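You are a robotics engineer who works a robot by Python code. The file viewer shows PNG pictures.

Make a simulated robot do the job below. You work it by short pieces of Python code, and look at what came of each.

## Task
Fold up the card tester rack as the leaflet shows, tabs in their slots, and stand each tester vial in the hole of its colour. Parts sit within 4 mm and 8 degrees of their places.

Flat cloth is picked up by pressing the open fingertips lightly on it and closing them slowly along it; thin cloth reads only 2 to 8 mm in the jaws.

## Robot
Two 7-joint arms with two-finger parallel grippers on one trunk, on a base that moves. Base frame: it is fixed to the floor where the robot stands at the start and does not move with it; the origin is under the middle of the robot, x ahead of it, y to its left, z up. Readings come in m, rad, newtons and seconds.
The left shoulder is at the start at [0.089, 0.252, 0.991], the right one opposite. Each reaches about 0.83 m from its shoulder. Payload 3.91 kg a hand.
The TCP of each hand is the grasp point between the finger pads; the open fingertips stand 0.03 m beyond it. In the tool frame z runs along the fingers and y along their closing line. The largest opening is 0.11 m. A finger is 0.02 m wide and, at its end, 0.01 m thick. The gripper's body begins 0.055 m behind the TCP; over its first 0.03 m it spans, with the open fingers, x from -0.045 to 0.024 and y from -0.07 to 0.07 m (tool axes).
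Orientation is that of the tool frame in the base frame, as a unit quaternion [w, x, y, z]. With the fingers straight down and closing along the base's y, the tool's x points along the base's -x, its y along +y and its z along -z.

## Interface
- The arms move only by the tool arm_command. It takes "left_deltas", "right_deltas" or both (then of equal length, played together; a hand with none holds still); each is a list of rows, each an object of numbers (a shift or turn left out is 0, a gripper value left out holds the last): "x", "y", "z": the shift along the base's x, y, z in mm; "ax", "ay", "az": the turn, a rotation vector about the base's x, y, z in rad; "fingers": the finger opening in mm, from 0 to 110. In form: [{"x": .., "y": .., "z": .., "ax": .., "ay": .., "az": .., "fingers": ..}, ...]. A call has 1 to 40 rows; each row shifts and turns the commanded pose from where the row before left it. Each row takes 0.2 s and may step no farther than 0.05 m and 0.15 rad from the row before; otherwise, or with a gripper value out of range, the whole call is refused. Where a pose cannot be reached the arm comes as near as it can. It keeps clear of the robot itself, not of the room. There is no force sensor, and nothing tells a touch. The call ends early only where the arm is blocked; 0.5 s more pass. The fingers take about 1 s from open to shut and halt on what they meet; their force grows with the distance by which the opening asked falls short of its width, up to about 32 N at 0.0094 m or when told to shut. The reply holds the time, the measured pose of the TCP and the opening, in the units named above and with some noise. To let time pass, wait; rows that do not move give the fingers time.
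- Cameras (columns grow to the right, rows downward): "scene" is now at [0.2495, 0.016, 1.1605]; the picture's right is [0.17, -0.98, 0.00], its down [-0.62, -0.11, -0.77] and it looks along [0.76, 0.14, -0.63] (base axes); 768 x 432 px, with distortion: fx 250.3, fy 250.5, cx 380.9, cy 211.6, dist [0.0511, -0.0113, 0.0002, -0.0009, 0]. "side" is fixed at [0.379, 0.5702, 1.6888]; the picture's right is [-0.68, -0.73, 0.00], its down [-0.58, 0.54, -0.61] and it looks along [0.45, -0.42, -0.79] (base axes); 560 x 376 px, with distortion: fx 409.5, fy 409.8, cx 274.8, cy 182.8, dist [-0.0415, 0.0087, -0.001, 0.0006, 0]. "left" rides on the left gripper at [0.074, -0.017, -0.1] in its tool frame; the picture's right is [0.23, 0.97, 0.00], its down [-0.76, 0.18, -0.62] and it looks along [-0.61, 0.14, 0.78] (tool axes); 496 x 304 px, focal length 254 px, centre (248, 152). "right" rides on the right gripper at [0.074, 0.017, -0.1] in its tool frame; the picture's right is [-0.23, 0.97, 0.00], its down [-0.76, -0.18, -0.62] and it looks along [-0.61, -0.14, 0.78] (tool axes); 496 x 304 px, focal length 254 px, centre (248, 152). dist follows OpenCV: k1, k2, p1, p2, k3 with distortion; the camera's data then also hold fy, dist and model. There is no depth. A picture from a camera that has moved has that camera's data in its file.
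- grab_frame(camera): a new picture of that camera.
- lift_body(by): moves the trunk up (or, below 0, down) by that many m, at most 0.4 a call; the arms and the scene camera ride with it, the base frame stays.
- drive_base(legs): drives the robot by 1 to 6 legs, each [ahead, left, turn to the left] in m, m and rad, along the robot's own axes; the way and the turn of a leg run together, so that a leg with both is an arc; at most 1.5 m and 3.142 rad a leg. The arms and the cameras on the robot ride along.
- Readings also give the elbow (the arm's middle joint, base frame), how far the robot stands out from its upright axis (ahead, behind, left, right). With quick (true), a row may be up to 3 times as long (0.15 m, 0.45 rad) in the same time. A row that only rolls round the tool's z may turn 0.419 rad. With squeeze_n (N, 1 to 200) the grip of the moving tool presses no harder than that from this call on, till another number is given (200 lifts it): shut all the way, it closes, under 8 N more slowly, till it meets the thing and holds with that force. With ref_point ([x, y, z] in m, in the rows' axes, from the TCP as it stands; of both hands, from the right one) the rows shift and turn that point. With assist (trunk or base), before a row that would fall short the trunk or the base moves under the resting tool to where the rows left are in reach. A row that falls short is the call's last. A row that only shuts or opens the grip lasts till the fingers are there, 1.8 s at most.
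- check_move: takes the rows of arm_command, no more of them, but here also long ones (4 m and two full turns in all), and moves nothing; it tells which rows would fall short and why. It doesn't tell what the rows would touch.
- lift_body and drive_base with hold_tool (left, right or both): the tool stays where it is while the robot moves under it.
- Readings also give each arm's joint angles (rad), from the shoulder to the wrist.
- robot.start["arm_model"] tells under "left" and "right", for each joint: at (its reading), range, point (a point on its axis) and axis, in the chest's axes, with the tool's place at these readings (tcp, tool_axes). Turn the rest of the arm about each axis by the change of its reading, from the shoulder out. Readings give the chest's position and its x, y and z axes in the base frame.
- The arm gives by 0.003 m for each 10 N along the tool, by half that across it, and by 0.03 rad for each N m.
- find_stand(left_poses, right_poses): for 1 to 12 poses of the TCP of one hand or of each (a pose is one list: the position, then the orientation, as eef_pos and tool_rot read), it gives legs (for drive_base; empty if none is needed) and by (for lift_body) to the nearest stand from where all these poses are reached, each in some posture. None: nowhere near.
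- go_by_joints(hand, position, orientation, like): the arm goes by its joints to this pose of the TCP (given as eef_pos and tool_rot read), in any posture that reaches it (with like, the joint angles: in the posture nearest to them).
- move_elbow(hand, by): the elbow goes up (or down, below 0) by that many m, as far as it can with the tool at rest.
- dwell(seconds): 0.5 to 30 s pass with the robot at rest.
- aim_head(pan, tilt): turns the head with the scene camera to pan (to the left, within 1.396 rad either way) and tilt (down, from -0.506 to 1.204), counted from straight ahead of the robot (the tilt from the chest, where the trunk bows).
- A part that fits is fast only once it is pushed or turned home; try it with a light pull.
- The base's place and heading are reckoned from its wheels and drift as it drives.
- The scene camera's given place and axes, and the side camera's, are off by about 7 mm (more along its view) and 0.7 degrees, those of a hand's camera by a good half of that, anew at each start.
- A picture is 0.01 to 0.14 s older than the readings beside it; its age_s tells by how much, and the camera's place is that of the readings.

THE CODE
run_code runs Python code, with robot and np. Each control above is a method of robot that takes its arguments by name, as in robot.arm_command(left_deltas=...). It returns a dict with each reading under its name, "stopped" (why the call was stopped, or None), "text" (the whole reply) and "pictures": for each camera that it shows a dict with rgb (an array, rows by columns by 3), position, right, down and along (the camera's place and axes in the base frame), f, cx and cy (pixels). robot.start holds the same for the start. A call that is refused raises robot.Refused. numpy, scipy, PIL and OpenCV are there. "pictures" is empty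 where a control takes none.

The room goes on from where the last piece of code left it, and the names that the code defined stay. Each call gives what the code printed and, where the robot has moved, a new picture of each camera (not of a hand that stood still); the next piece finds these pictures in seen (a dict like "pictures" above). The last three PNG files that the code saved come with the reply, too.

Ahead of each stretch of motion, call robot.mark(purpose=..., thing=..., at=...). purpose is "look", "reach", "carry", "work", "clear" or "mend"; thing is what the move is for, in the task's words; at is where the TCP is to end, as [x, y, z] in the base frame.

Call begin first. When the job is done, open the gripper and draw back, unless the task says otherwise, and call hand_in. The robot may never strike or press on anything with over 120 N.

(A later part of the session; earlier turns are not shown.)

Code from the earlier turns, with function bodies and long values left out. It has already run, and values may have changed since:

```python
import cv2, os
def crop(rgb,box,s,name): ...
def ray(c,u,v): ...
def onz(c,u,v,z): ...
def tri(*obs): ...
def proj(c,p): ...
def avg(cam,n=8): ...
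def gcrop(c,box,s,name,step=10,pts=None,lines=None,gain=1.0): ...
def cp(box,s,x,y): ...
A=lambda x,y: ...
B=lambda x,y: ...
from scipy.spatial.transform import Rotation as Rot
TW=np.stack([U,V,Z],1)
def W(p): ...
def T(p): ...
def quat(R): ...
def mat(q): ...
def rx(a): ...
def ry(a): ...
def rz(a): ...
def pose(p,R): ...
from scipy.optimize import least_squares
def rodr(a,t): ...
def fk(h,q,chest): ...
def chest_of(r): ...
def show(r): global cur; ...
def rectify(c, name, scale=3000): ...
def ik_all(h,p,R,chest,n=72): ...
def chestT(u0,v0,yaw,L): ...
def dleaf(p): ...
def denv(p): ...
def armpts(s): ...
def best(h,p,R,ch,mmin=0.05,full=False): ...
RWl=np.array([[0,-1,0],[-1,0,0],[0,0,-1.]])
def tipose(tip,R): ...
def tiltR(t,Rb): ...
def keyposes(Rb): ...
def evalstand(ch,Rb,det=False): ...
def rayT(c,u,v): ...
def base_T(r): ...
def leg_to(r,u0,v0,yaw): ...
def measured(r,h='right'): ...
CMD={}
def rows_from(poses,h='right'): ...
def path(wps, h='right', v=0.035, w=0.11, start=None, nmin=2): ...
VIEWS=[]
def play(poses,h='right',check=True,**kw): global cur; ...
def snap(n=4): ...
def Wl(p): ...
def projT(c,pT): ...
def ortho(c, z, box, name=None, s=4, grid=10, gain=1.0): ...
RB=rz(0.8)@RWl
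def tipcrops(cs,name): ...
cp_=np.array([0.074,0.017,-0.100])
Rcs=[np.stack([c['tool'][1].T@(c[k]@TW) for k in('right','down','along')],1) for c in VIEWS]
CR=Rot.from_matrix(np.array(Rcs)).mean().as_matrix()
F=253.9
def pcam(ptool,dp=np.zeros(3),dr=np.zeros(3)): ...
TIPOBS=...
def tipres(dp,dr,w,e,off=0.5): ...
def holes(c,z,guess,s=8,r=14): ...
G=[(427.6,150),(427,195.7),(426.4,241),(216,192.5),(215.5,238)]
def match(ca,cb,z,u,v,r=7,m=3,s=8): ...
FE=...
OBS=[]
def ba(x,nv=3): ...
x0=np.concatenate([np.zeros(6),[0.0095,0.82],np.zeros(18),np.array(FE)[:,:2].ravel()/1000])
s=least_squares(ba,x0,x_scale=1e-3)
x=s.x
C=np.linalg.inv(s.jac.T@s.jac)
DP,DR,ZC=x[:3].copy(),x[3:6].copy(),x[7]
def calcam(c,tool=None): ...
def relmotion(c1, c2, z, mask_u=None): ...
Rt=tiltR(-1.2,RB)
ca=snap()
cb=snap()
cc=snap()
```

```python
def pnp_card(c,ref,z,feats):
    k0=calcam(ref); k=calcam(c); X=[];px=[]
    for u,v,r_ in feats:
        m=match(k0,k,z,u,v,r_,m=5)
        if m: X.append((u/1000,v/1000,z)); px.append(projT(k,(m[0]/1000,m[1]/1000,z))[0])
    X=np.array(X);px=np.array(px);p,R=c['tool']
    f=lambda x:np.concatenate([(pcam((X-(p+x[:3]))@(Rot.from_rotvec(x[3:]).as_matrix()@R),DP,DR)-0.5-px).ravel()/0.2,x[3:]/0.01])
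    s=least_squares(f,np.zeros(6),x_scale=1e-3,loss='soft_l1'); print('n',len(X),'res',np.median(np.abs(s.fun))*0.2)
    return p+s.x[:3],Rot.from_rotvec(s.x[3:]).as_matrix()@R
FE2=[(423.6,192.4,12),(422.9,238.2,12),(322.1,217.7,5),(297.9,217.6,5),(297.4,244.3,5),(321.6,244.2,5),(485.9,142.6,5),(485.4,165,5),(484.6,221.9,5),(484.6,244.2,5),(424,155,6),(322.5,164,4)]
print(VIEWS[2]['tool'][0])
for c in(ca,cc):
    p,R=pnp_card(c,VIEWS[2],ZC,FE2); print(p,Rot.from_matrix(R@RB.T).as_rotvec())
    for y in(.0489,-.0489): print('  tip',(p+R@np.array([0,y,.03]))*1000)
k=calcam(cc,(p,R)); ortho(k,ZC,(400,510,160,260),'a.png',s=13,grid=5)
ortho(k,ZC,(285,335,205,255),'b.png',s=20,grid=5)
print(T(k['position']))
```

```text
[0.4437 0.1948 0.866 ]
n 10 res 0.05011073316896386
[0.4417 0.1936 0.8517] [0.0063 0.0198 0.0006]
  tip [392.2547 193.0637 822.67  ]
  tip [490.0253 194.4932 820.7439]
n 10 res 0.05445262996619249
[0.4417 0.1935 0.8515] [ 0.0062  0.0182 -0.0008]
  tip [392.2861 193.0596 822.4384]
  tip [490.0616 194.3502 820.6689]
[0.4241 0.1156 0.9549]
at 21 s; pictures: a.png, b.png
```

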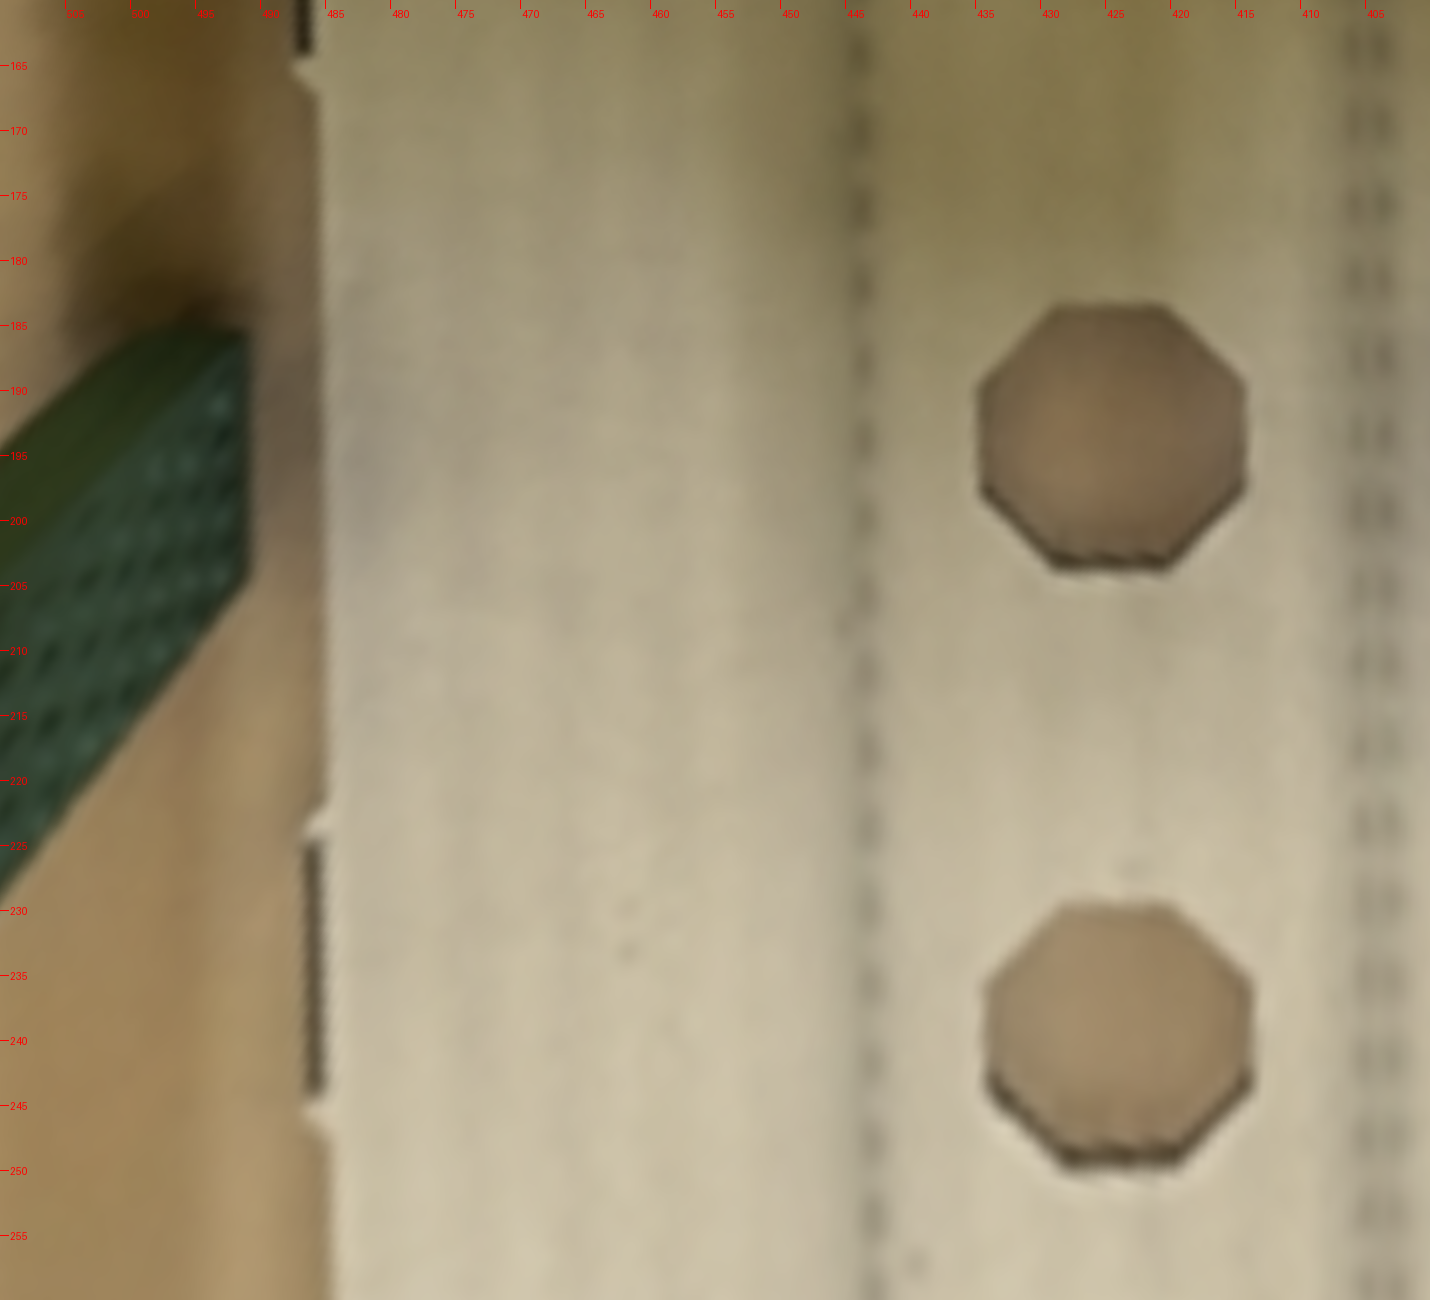

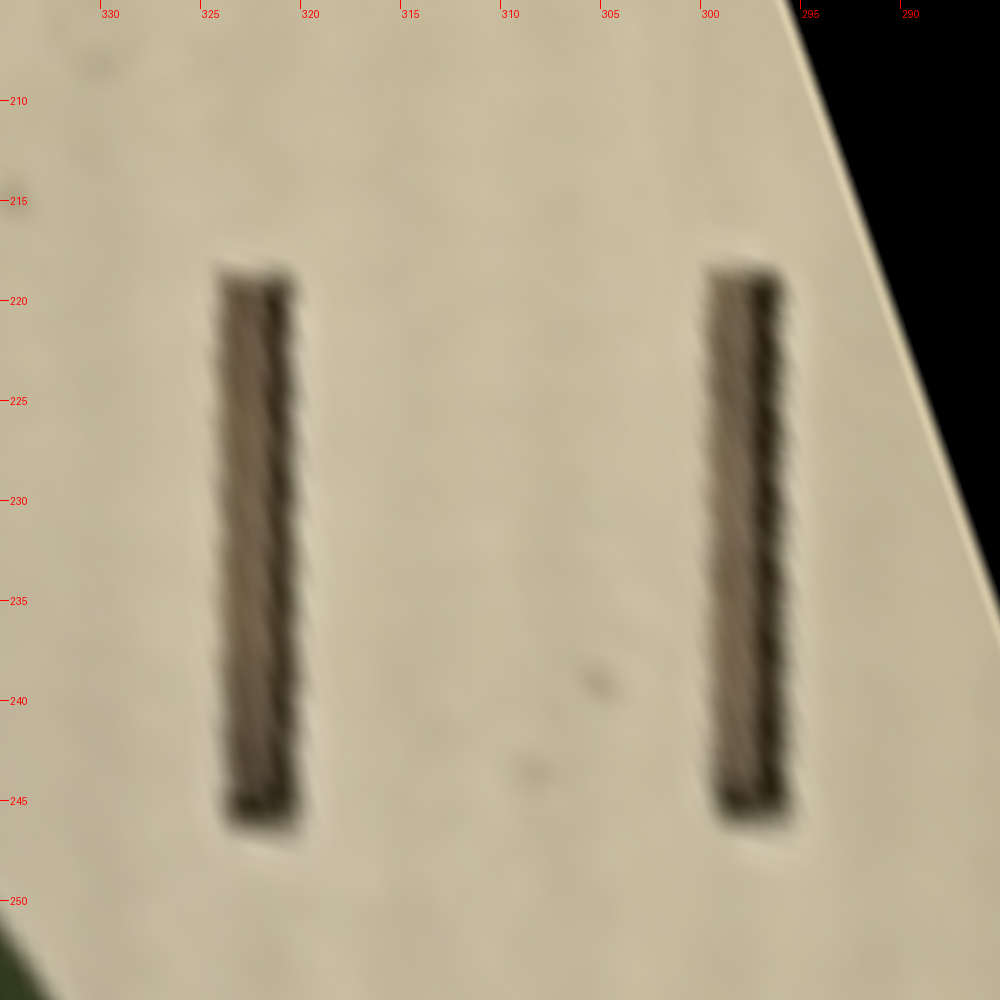

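```python
DP=np.array([0.0046,0.0041,-0.0063]); ZC=0.8222
robot.mark(purpose='work',thing='fold the back flap of the card tester rack',at=Wl((0.39,0.1925,0.87)))
ps=[[np.array((0.4405,0.1925,0.8495)),Rt,None],[np.array((0.439,0.1925,0.8495)),Rt,88.],[np.array((0.438,0.1925,0.8495)),Rt,None],[np.array((0.438,0.1925,0.8495)),Rt,None],[np.array((0.438,0.1925,0.8495)),Rt,None]]
play(ps,squeeze_n=4); c=snap(); gcrop(c,(100,40,400,190),5,'a.png')
```

```text
t 22.2 stop None cmd [438.  192.5 849.5] err mm [0.7 0.9 1.1] rot err [-0.0027 -0.0027 -0.0024] open 89.1 / 88.0
   elbow [0.1538 0.2026 1.1591] q [ 1.16  1.49 -1.28  0.95  1.82 -1.17 -1.5 ] chest [-0.2593  0.6115  1.1967] base [-0.2816  0.596  39.3074]
   EXTRA ["right joints allow a turn about the tool's z of: [4.363, -1.396]"]
at 22 s; pictures: scene, right, side, a.png
```

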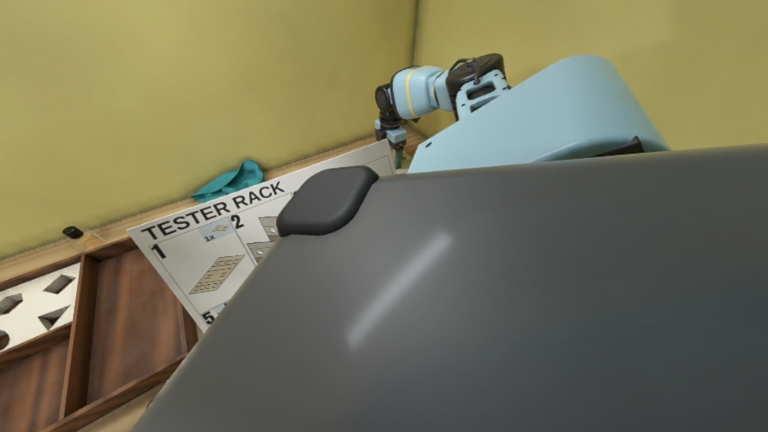

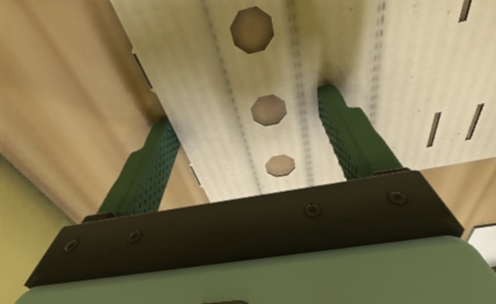

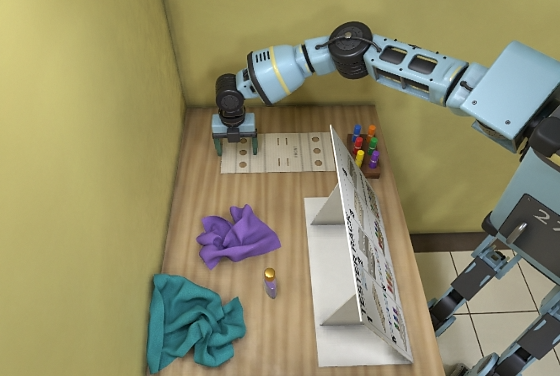

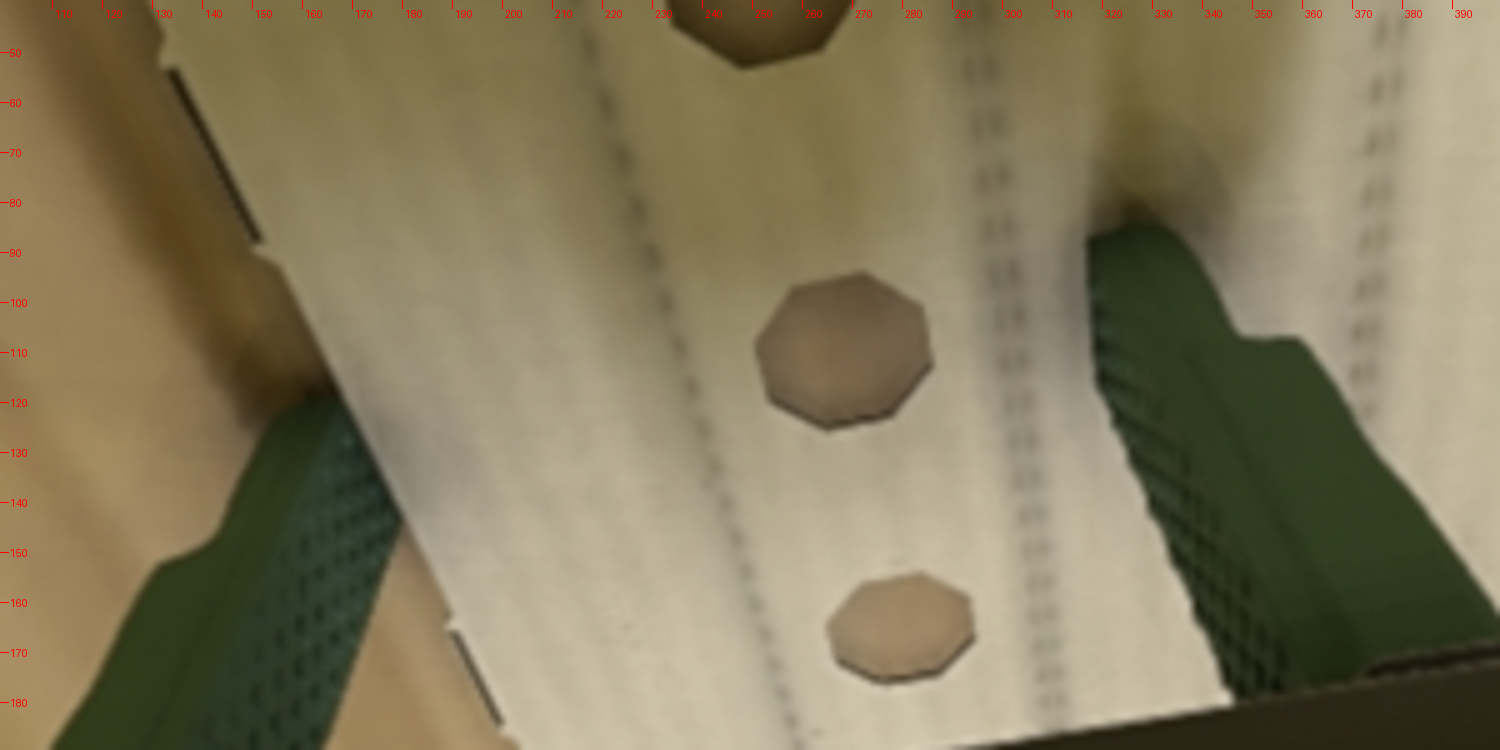

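```python
VC=0.1925
def rock(pu,pz,t,o,sg=1,v=None,Rb=None,e=9):
    # pivot (mm) = outer tip corner of the holding finger; sg=+1: curling finger on the +u side
    Rb=RB if Rb is None else Rb; v=VC if v is None else v
    ax=Rb[:,0]; R=Rot.from_rotvec(ax*np.radians(t*sg)).as_matrix()@Rb   # tool x = -v
    y=-R[:,1]*sg
    p=np.array([pu/1000,v,pz/1000])+y*(o/2+e)/1000-0.03*R[:,2]
    return p,R
print(rock(383.8,820.6,-1.2,89.1), CMD['right'])
ps=[]
for t,o,pz,f in [(-1.0,89,820.0,None),(0.5,89,819.8,84.),(3,89,819.8,None),(6,88.6,819.8,None),(9,88.2,819.8,None),(11,88,819.8,None)]:
    p,R=rock(383.8,pz,t,o,v=VC-0.0007); ps.append([p,R,f])
play(ps,squeeze_n=4); c=snap(); gcrop(c,(100,40,400,190),5,'a.png'); gcrop(avg('side',4),(190,90,350,190),8,'b.png')
```

```text
(array([0.438 , 0.1933, 0.8495]), array([[ 0.014 , -0.9997, -0.0209],
       [-0.9999, -0.014 , -0.0003],
       [ 0.    ,  0.0209, -0.9998]])) [array([0.438 , 0.1925, 0.8495]), array([[ 0.014 , -0.9997, -0.0209],
       [-0.9999, -0.014 ,  0.    ],
       [-0.0003,  0.0209, -0.9998]]), 88.0]
t 23.7 stop None cmd [430.1 192.4 859.4] err mm [-1.2  1.4  1.3] rot err [0.0034 0.0014 0.0008] open 83.2 / 84.0
   elbow [0.1283 0.1705 1.1988] q [ 1.08  1.67 -1.33  1.25  1.83 -0.84 -1.37] chest [-0.2596  0.6117  1.1968] base [-0.2816  0.596  39.3074]
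   EXTRA ["right joints allow a turn about the tool's z of: [4.363, -1.571]"]
at 24 s; pictures: scene, right, side, a.png, b.png
```

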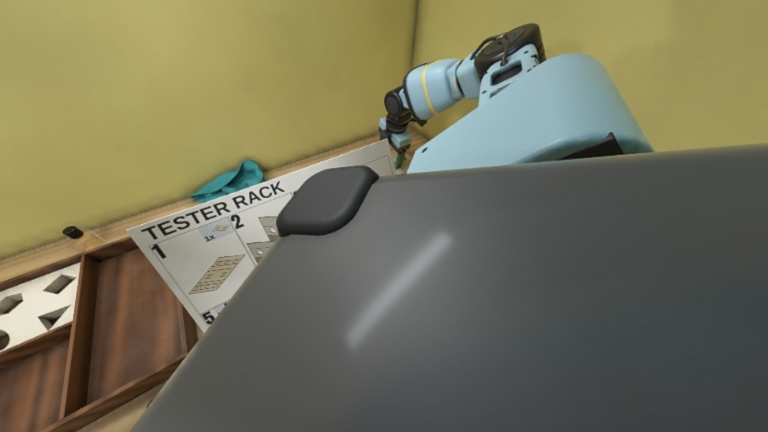

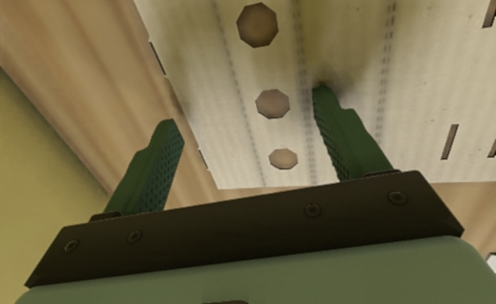

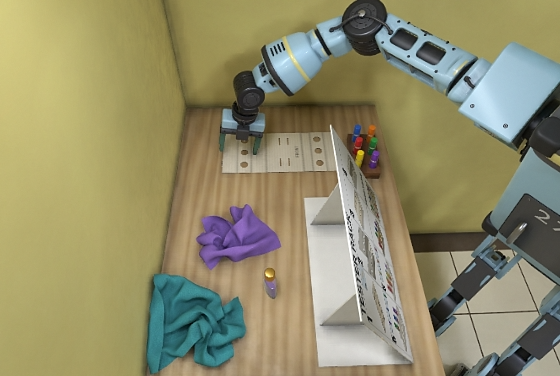

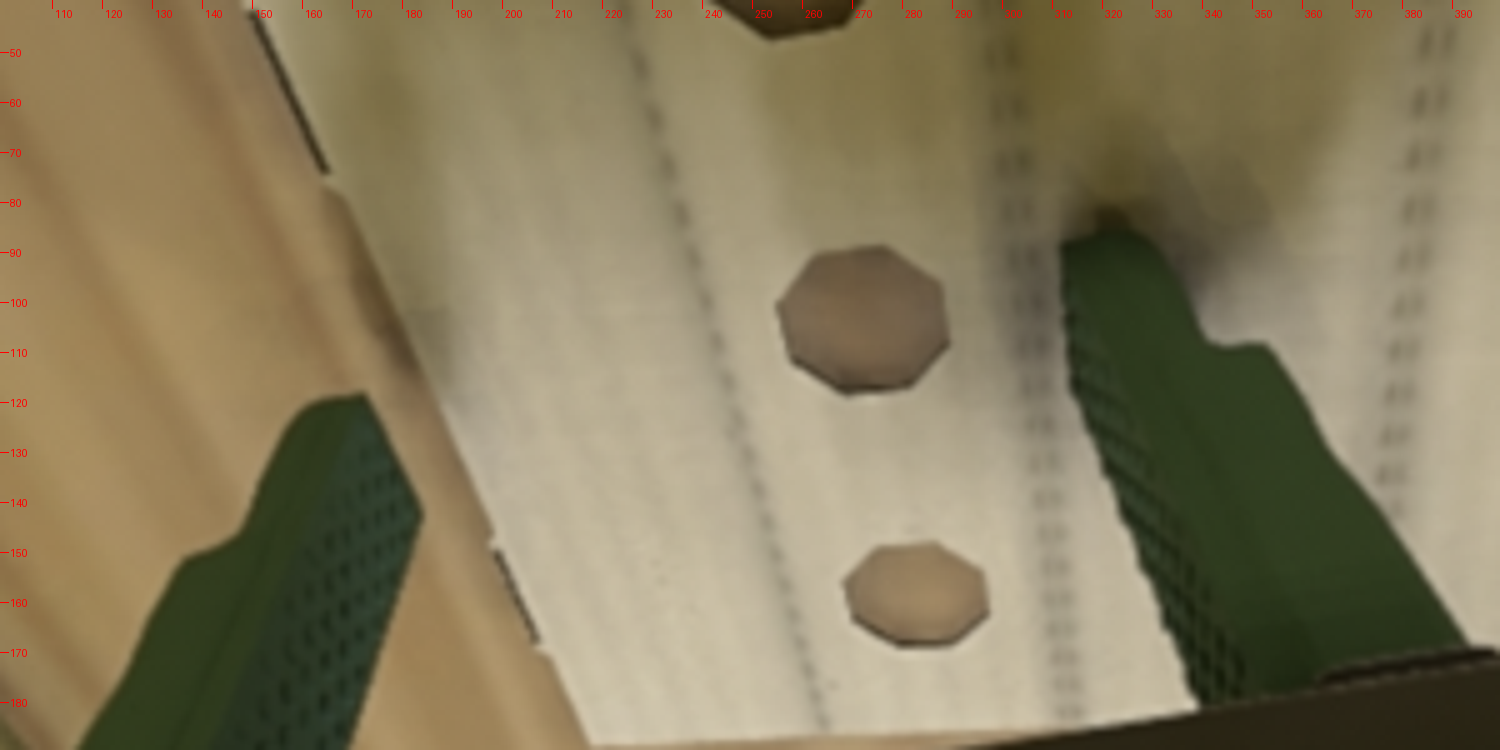

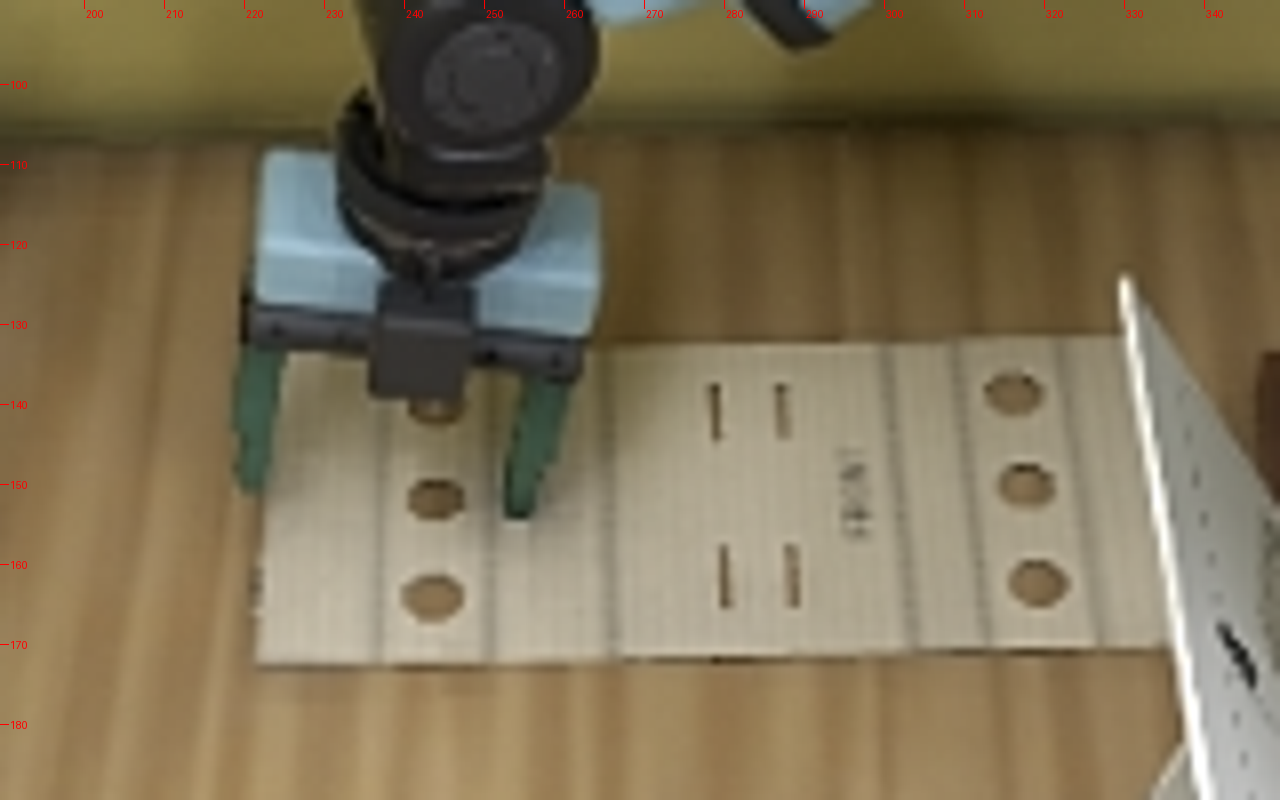

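```python
def tipsT(c,tool=None):
    p,R=c['tool'] if tool is None else tool; o=c['open']
    return [(p+R@np.array([0,y,.03]))*1000 for y in(o/2,-o/2)]
for i,n in((-2,'a.png'),(-1,'b.png')):
    c=VIEWS[i]; k=calcam(c); ortho(k,ZC,(350,510,140,270),n,s=9,grid=5); print(tipsT(c), holes(k,ZC,[(420 if i==-1 else 423,192),(420 if i==-1 else 423,238)]))
```

```text
[array([393.629 , 192.7601, 821.4193]), array([482.7082, 193.7838, 819.7909])] [(np.float64(422.0469906969242), np.float64(191.26304308903266), np.float64(10.454786138627497)), (np.float64(421.58822883385153), np.float64(236.88782630905325), np.float64(10.441808486765703))]
[array([393.7389, 193.4518, 823.3597]), array([475.4228, 194.6017, 839.1281])] [(np.float64(416.990133322817), np.float64(192.06933164936697), np.float64(10.516961189998769)), (np.float64(416.4702253776505), np.float64(237.99519800429078), np.float64(10.457504546882396))]
at 24 s; pictures: a.png, b.png
```

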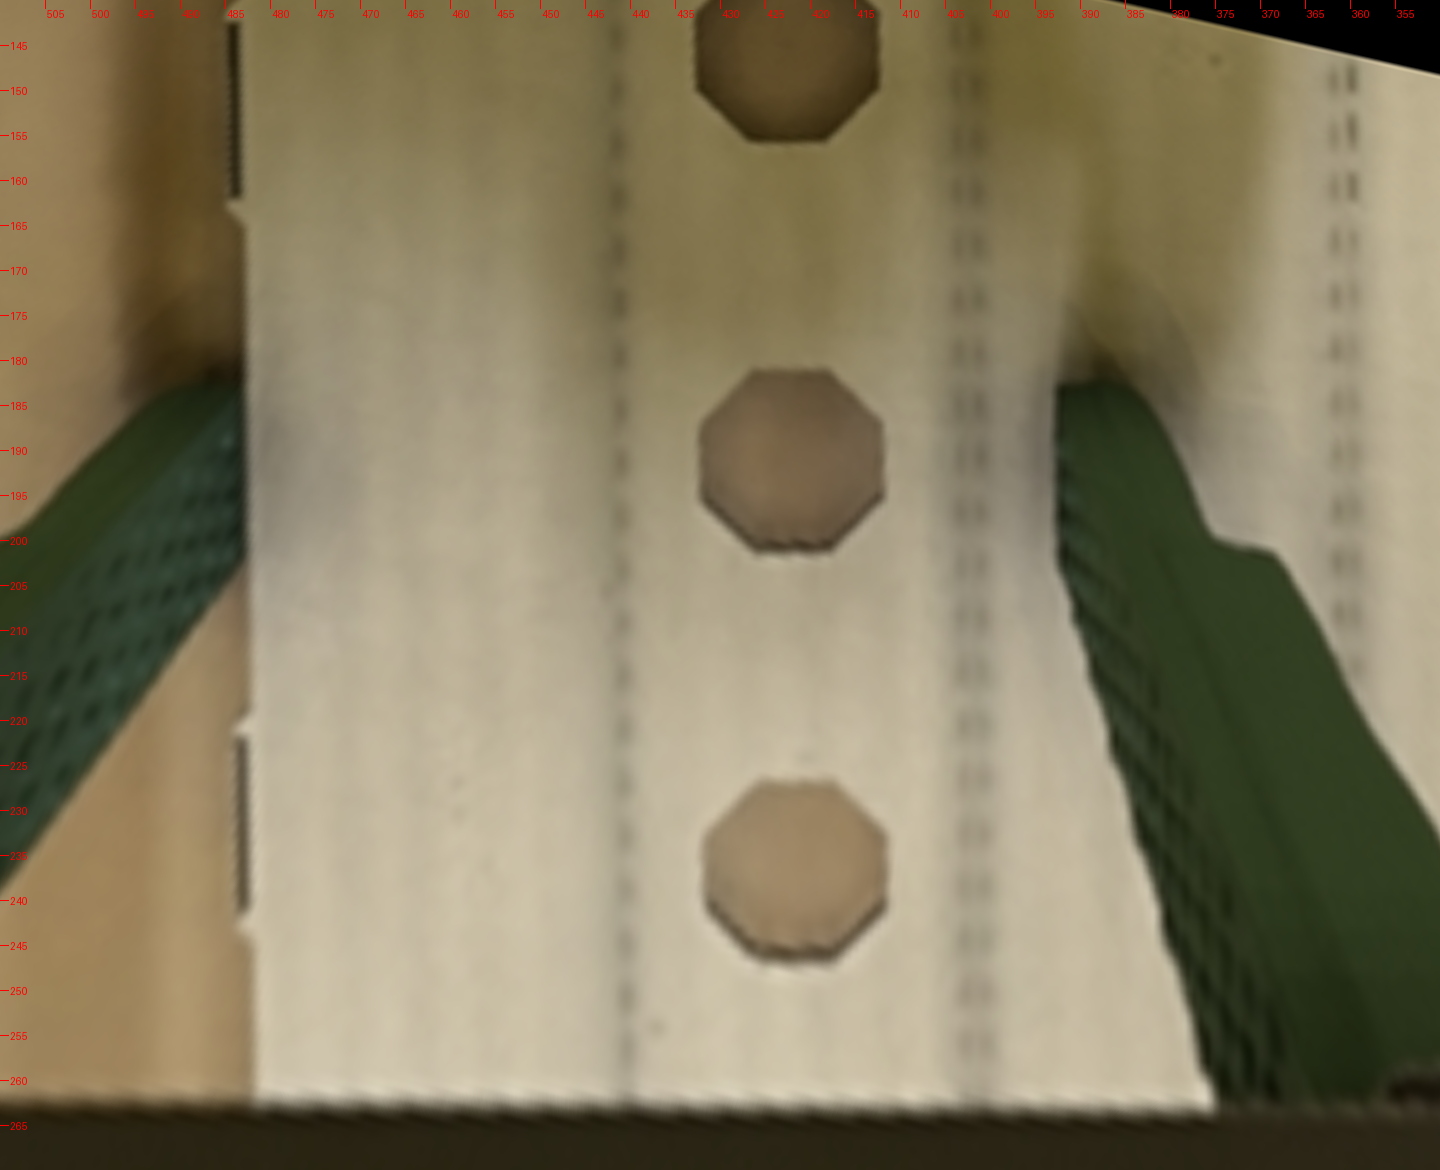

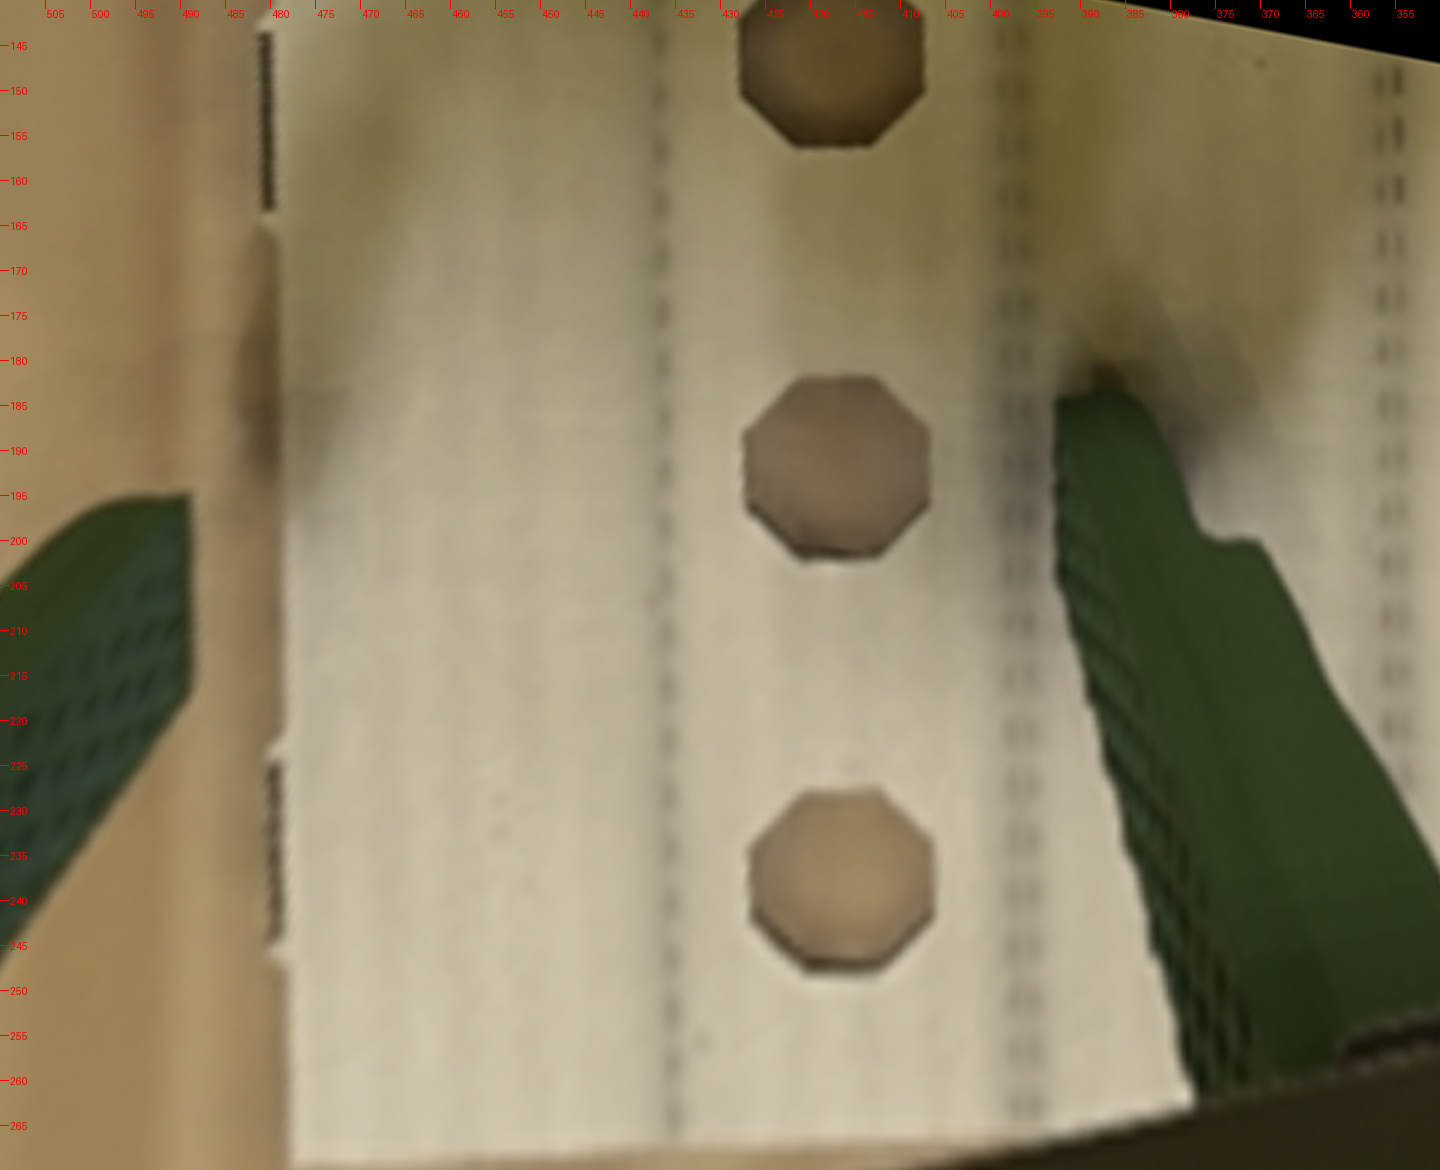

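```python
robot.mark(purpose='mend',thing='back flap of the card tester rack',at=Wl((0.428,0.192,0.85)))
Rt=tiltR(-1.0,RB); VC=0.1915
ps=path([((0.430,VC,0.859),tiltR(4,RB)),((0.430,VC,0.8545),Rt),((0.430,VC,0.8502),Rt)],v=0.004,w=0.07); ps[0][2]=None; ps[1][2]=106.
ps+=[[np.array((0.430,VC,0.8502)),Rt,None],[np.array((0.429,VC,0.8502)),Rt,98.5],[np.array((0.4278,VC,0.8502)),Rt,None],[np.array((0.4278,VC,0.8502)),Rt,None]]
play(ps,squeeze_n=5); c=snap(); k=calcam(c); ortho(k,ZC,(350,510,140,270),'a.png',s=9,grid=5); print(tipsT(c))
```

```text
t 25.8 stop None cmd [427.8 191.5 850.2] err mm [0.2 1.1 1.4] rot err [ 0.0018  0.0003 -0.0025] open 99.6 / 98.5
   elbow [0.1505 0.1896 1.1669] q [ 1.11  1.54 -1.27  1.02  1.84 -1.13 -1.48] chest [-0.2593  0.6117  1.1968] base [-0.2816  0.596  39.3074]
   EXTRA ["right joints allow a turn about the tool's z of: [4.363, -1.396]"]
[array([377.6371, 192.1135, 822.4899]), array([477.2148, 193.2618, 820.7197])]
at 26 s; pictures: scene, right, side, a.png
```

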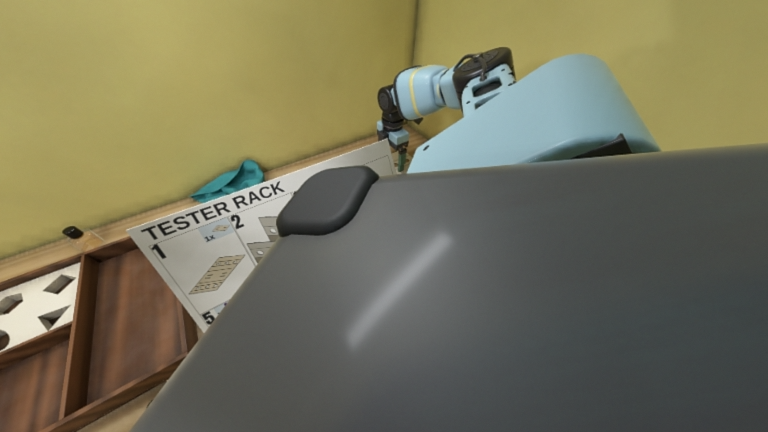

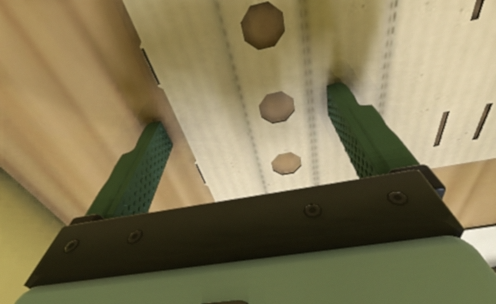

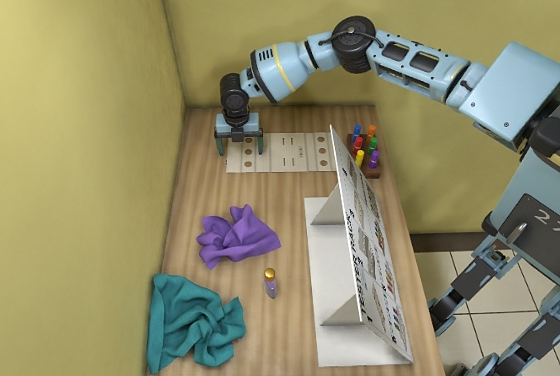

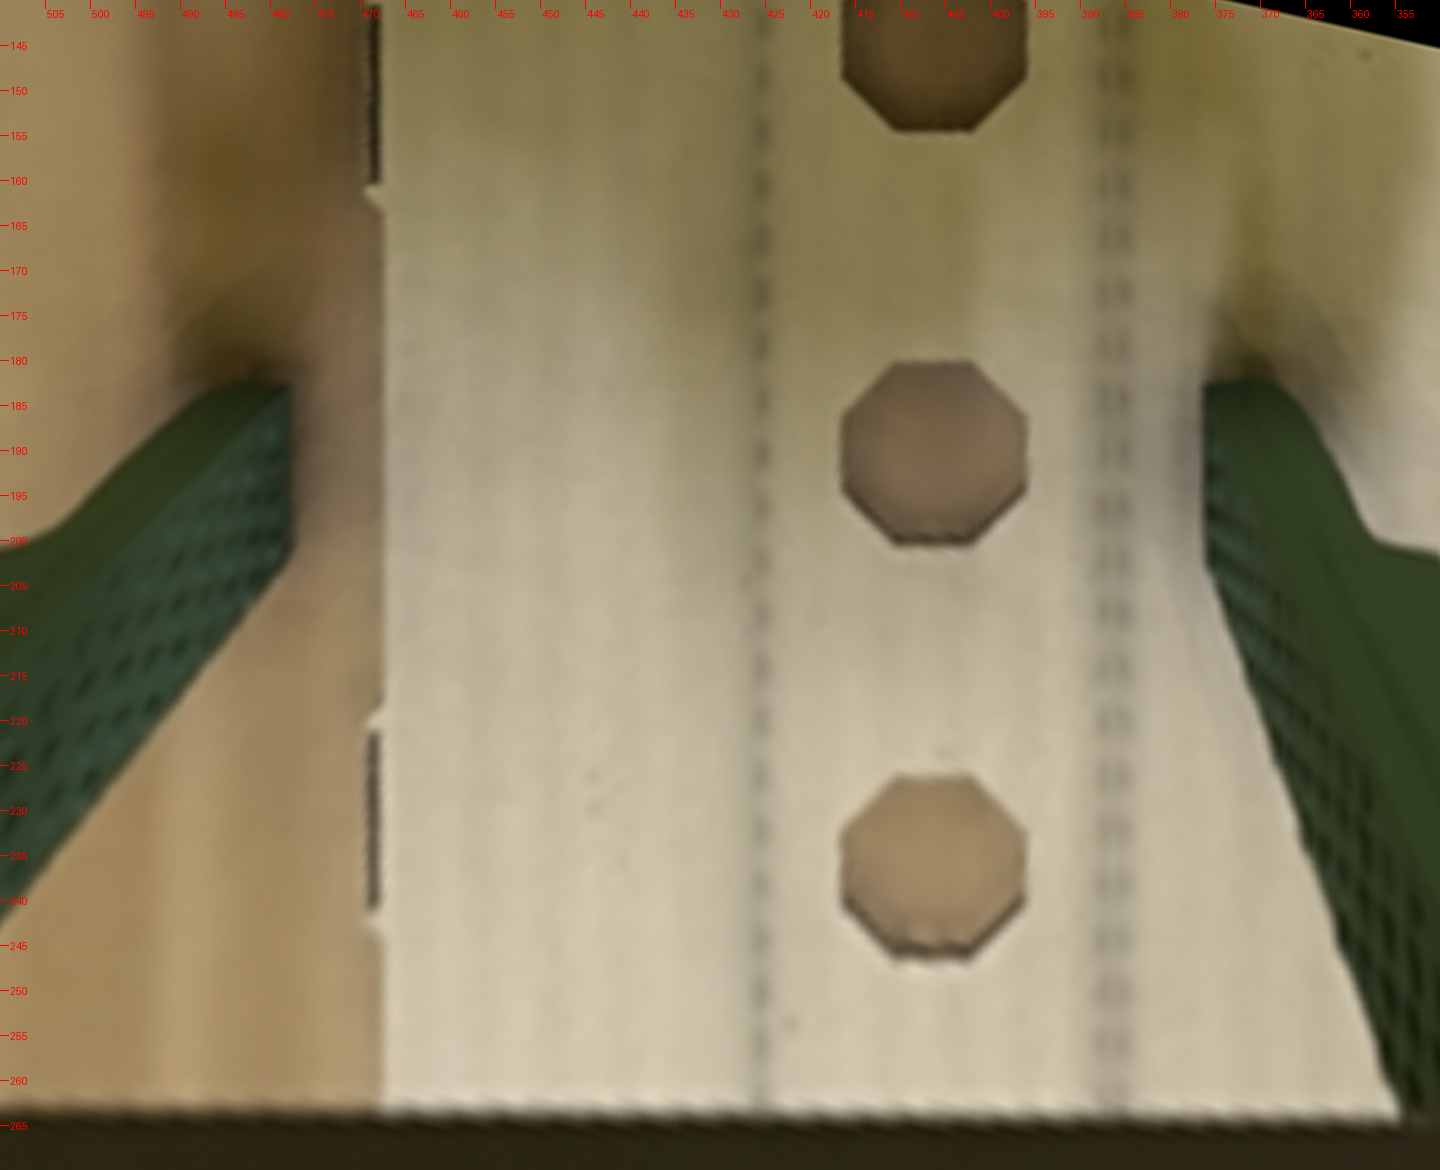

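```python
robot.mark(purpose='work',thing='fold the back flap of the card tester rack',at=Wl((0.38,0.1915,0.868)))
RB=RWl.copy(); VC=0.191
def rock(pu,pz,t,o,sg=1,v=None,Rb=None,e=7.5):
    Rb=RB if Rb is None else Rb; v=VC if v is None else v
    ax=Rb[:,0]; R=Rot.from_rotvec(ax*np.radians(t*sg)).as_matrix()@Rb
    y=-R[:,1]*sg
    p=np.array([pu/1000,v,pz/1000])+y*(o/2+e)/1000-0.03*R[:,2]
    return p,R
p,R=rock(370.2,818.6,-0.2,99.6); print(p)
ps=[[p,R,None],[p,R,None],[p,R,82.],[p,R,None],[p,R,None],[p,R,None]]
play(ps,squeeze_n=5); c=snap(); k=calcam(c); ortho(k,ZC,(350,510,140,270),'a.png',s=9,grid=5); print(tipsT(c))
```

```text
[0.4276 0.191  0.8484]
t 28.3 stop None cmd [427.6 191.  848.4] err mm [-0.4  2.7  2.8] rot err [-0.0004  0.0091 -0.0011] open 81.7 / 82.0
   elbow [0.1462 0.1894 1.1694] q [ 1.11  1.54 -1.27  1.03  1.84 -1.13 -1.47] chest [-0.2594  0.6118  1.1968] base [-0.2816  0.596  39.3074]
   EXTRA ["right joints allow a turn about the tool's z of: [4.363, -1.396]"]
[array([385.9584, 193.7147, 821.7186]), array([467.6518, 193.6224, 820.6862])]
at 28 s; pictures: scene, right, side, a.png
```

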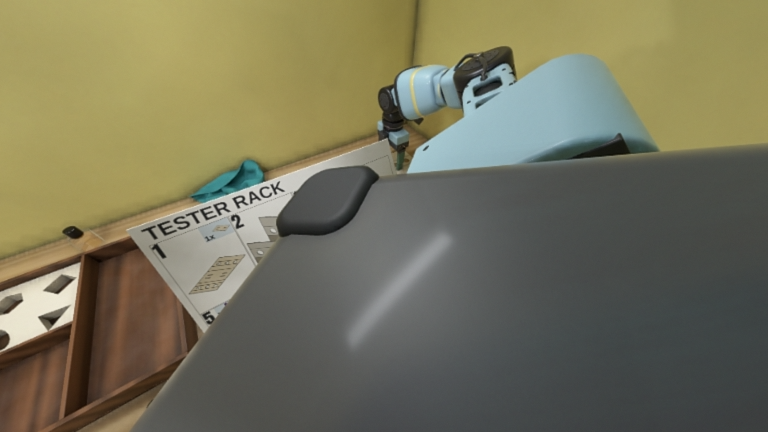

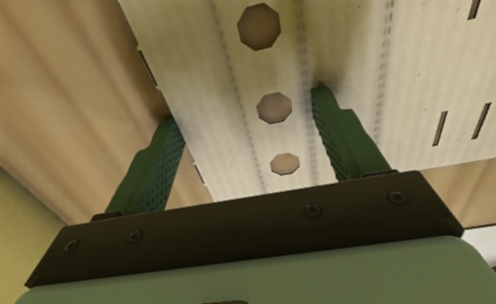

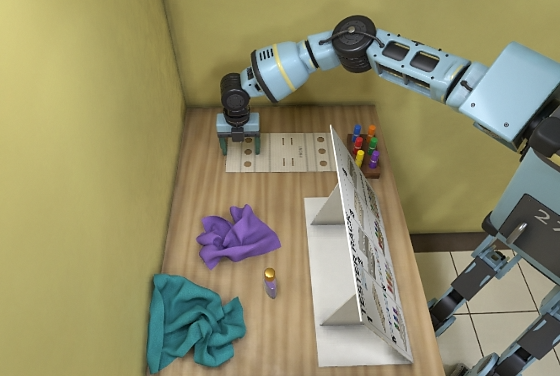

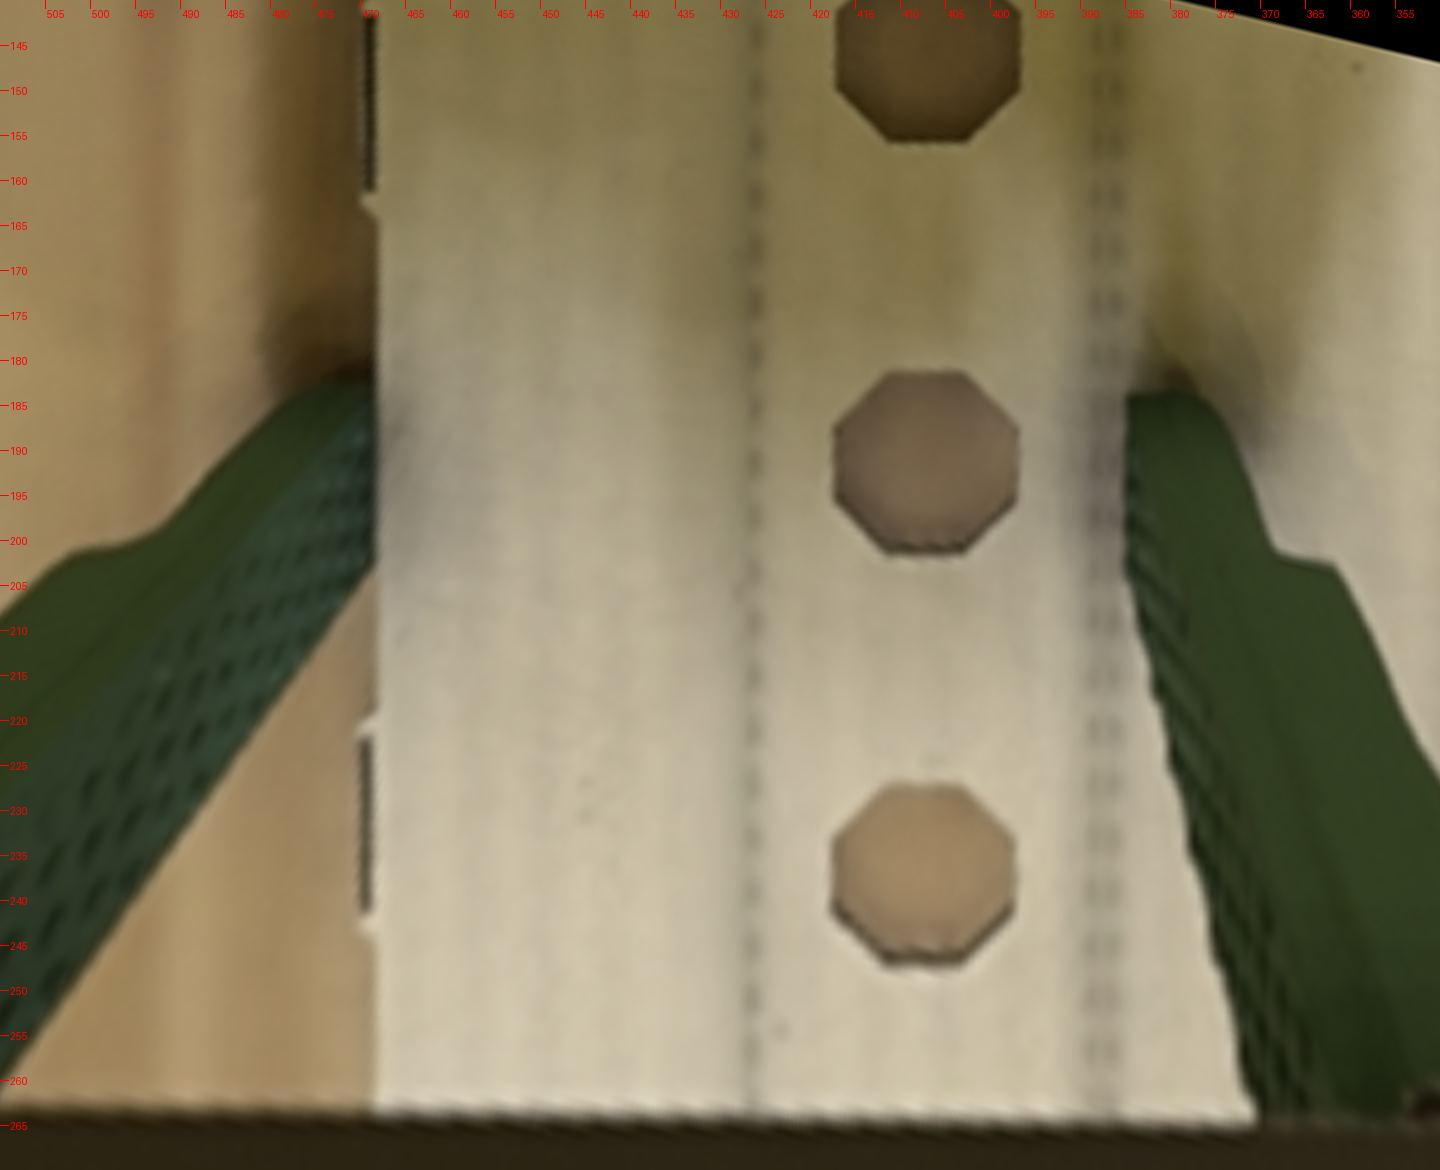

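```python
p0=CMD['right'][0]; pu0=p0[0]*1000-81.7/2-7.5; print(pu0)
ps=[]
for t,o,sl,f in [(0.8,80,1.5,78.5),(4,77,4,None),(8,74,6,75),(12,71,8,71.5),(16,68,9.5,68),(20,65,10.5,64.5),(23,62,11,61)]:
    p,R=rock(pu0+sl,818.6,t,o); ps.append([p,R,f])
play(ps,squeeze_n=6); c=snap(); gcrop(c,(100,40,400,190),5,'a.png'); gcrop(avg('side',4),(190,90,350,190),8,'b.png')
```

```text
379.25437045124806
t 30.7 stop None cmd [414.  191.  861.3] err mm [-2.3  2.   3.1] rot err [ 0.0017  0.011  -0.0003] open 62.0 / 61
   elbow [0.1032 0.1537 1.2337] q [ 0.99  1.81 -1.4   1.5   1.68 -0.49 -1.13] chest [-0.2601  0.6119  1.1968] base [-0.2816  0.596  39.3074]
   EXTRA ["right joints allow a turn about the tool's z of: [4.014, -1.92]"]
at 31 s; pictures: scene, right, side, a.png, b.png
```

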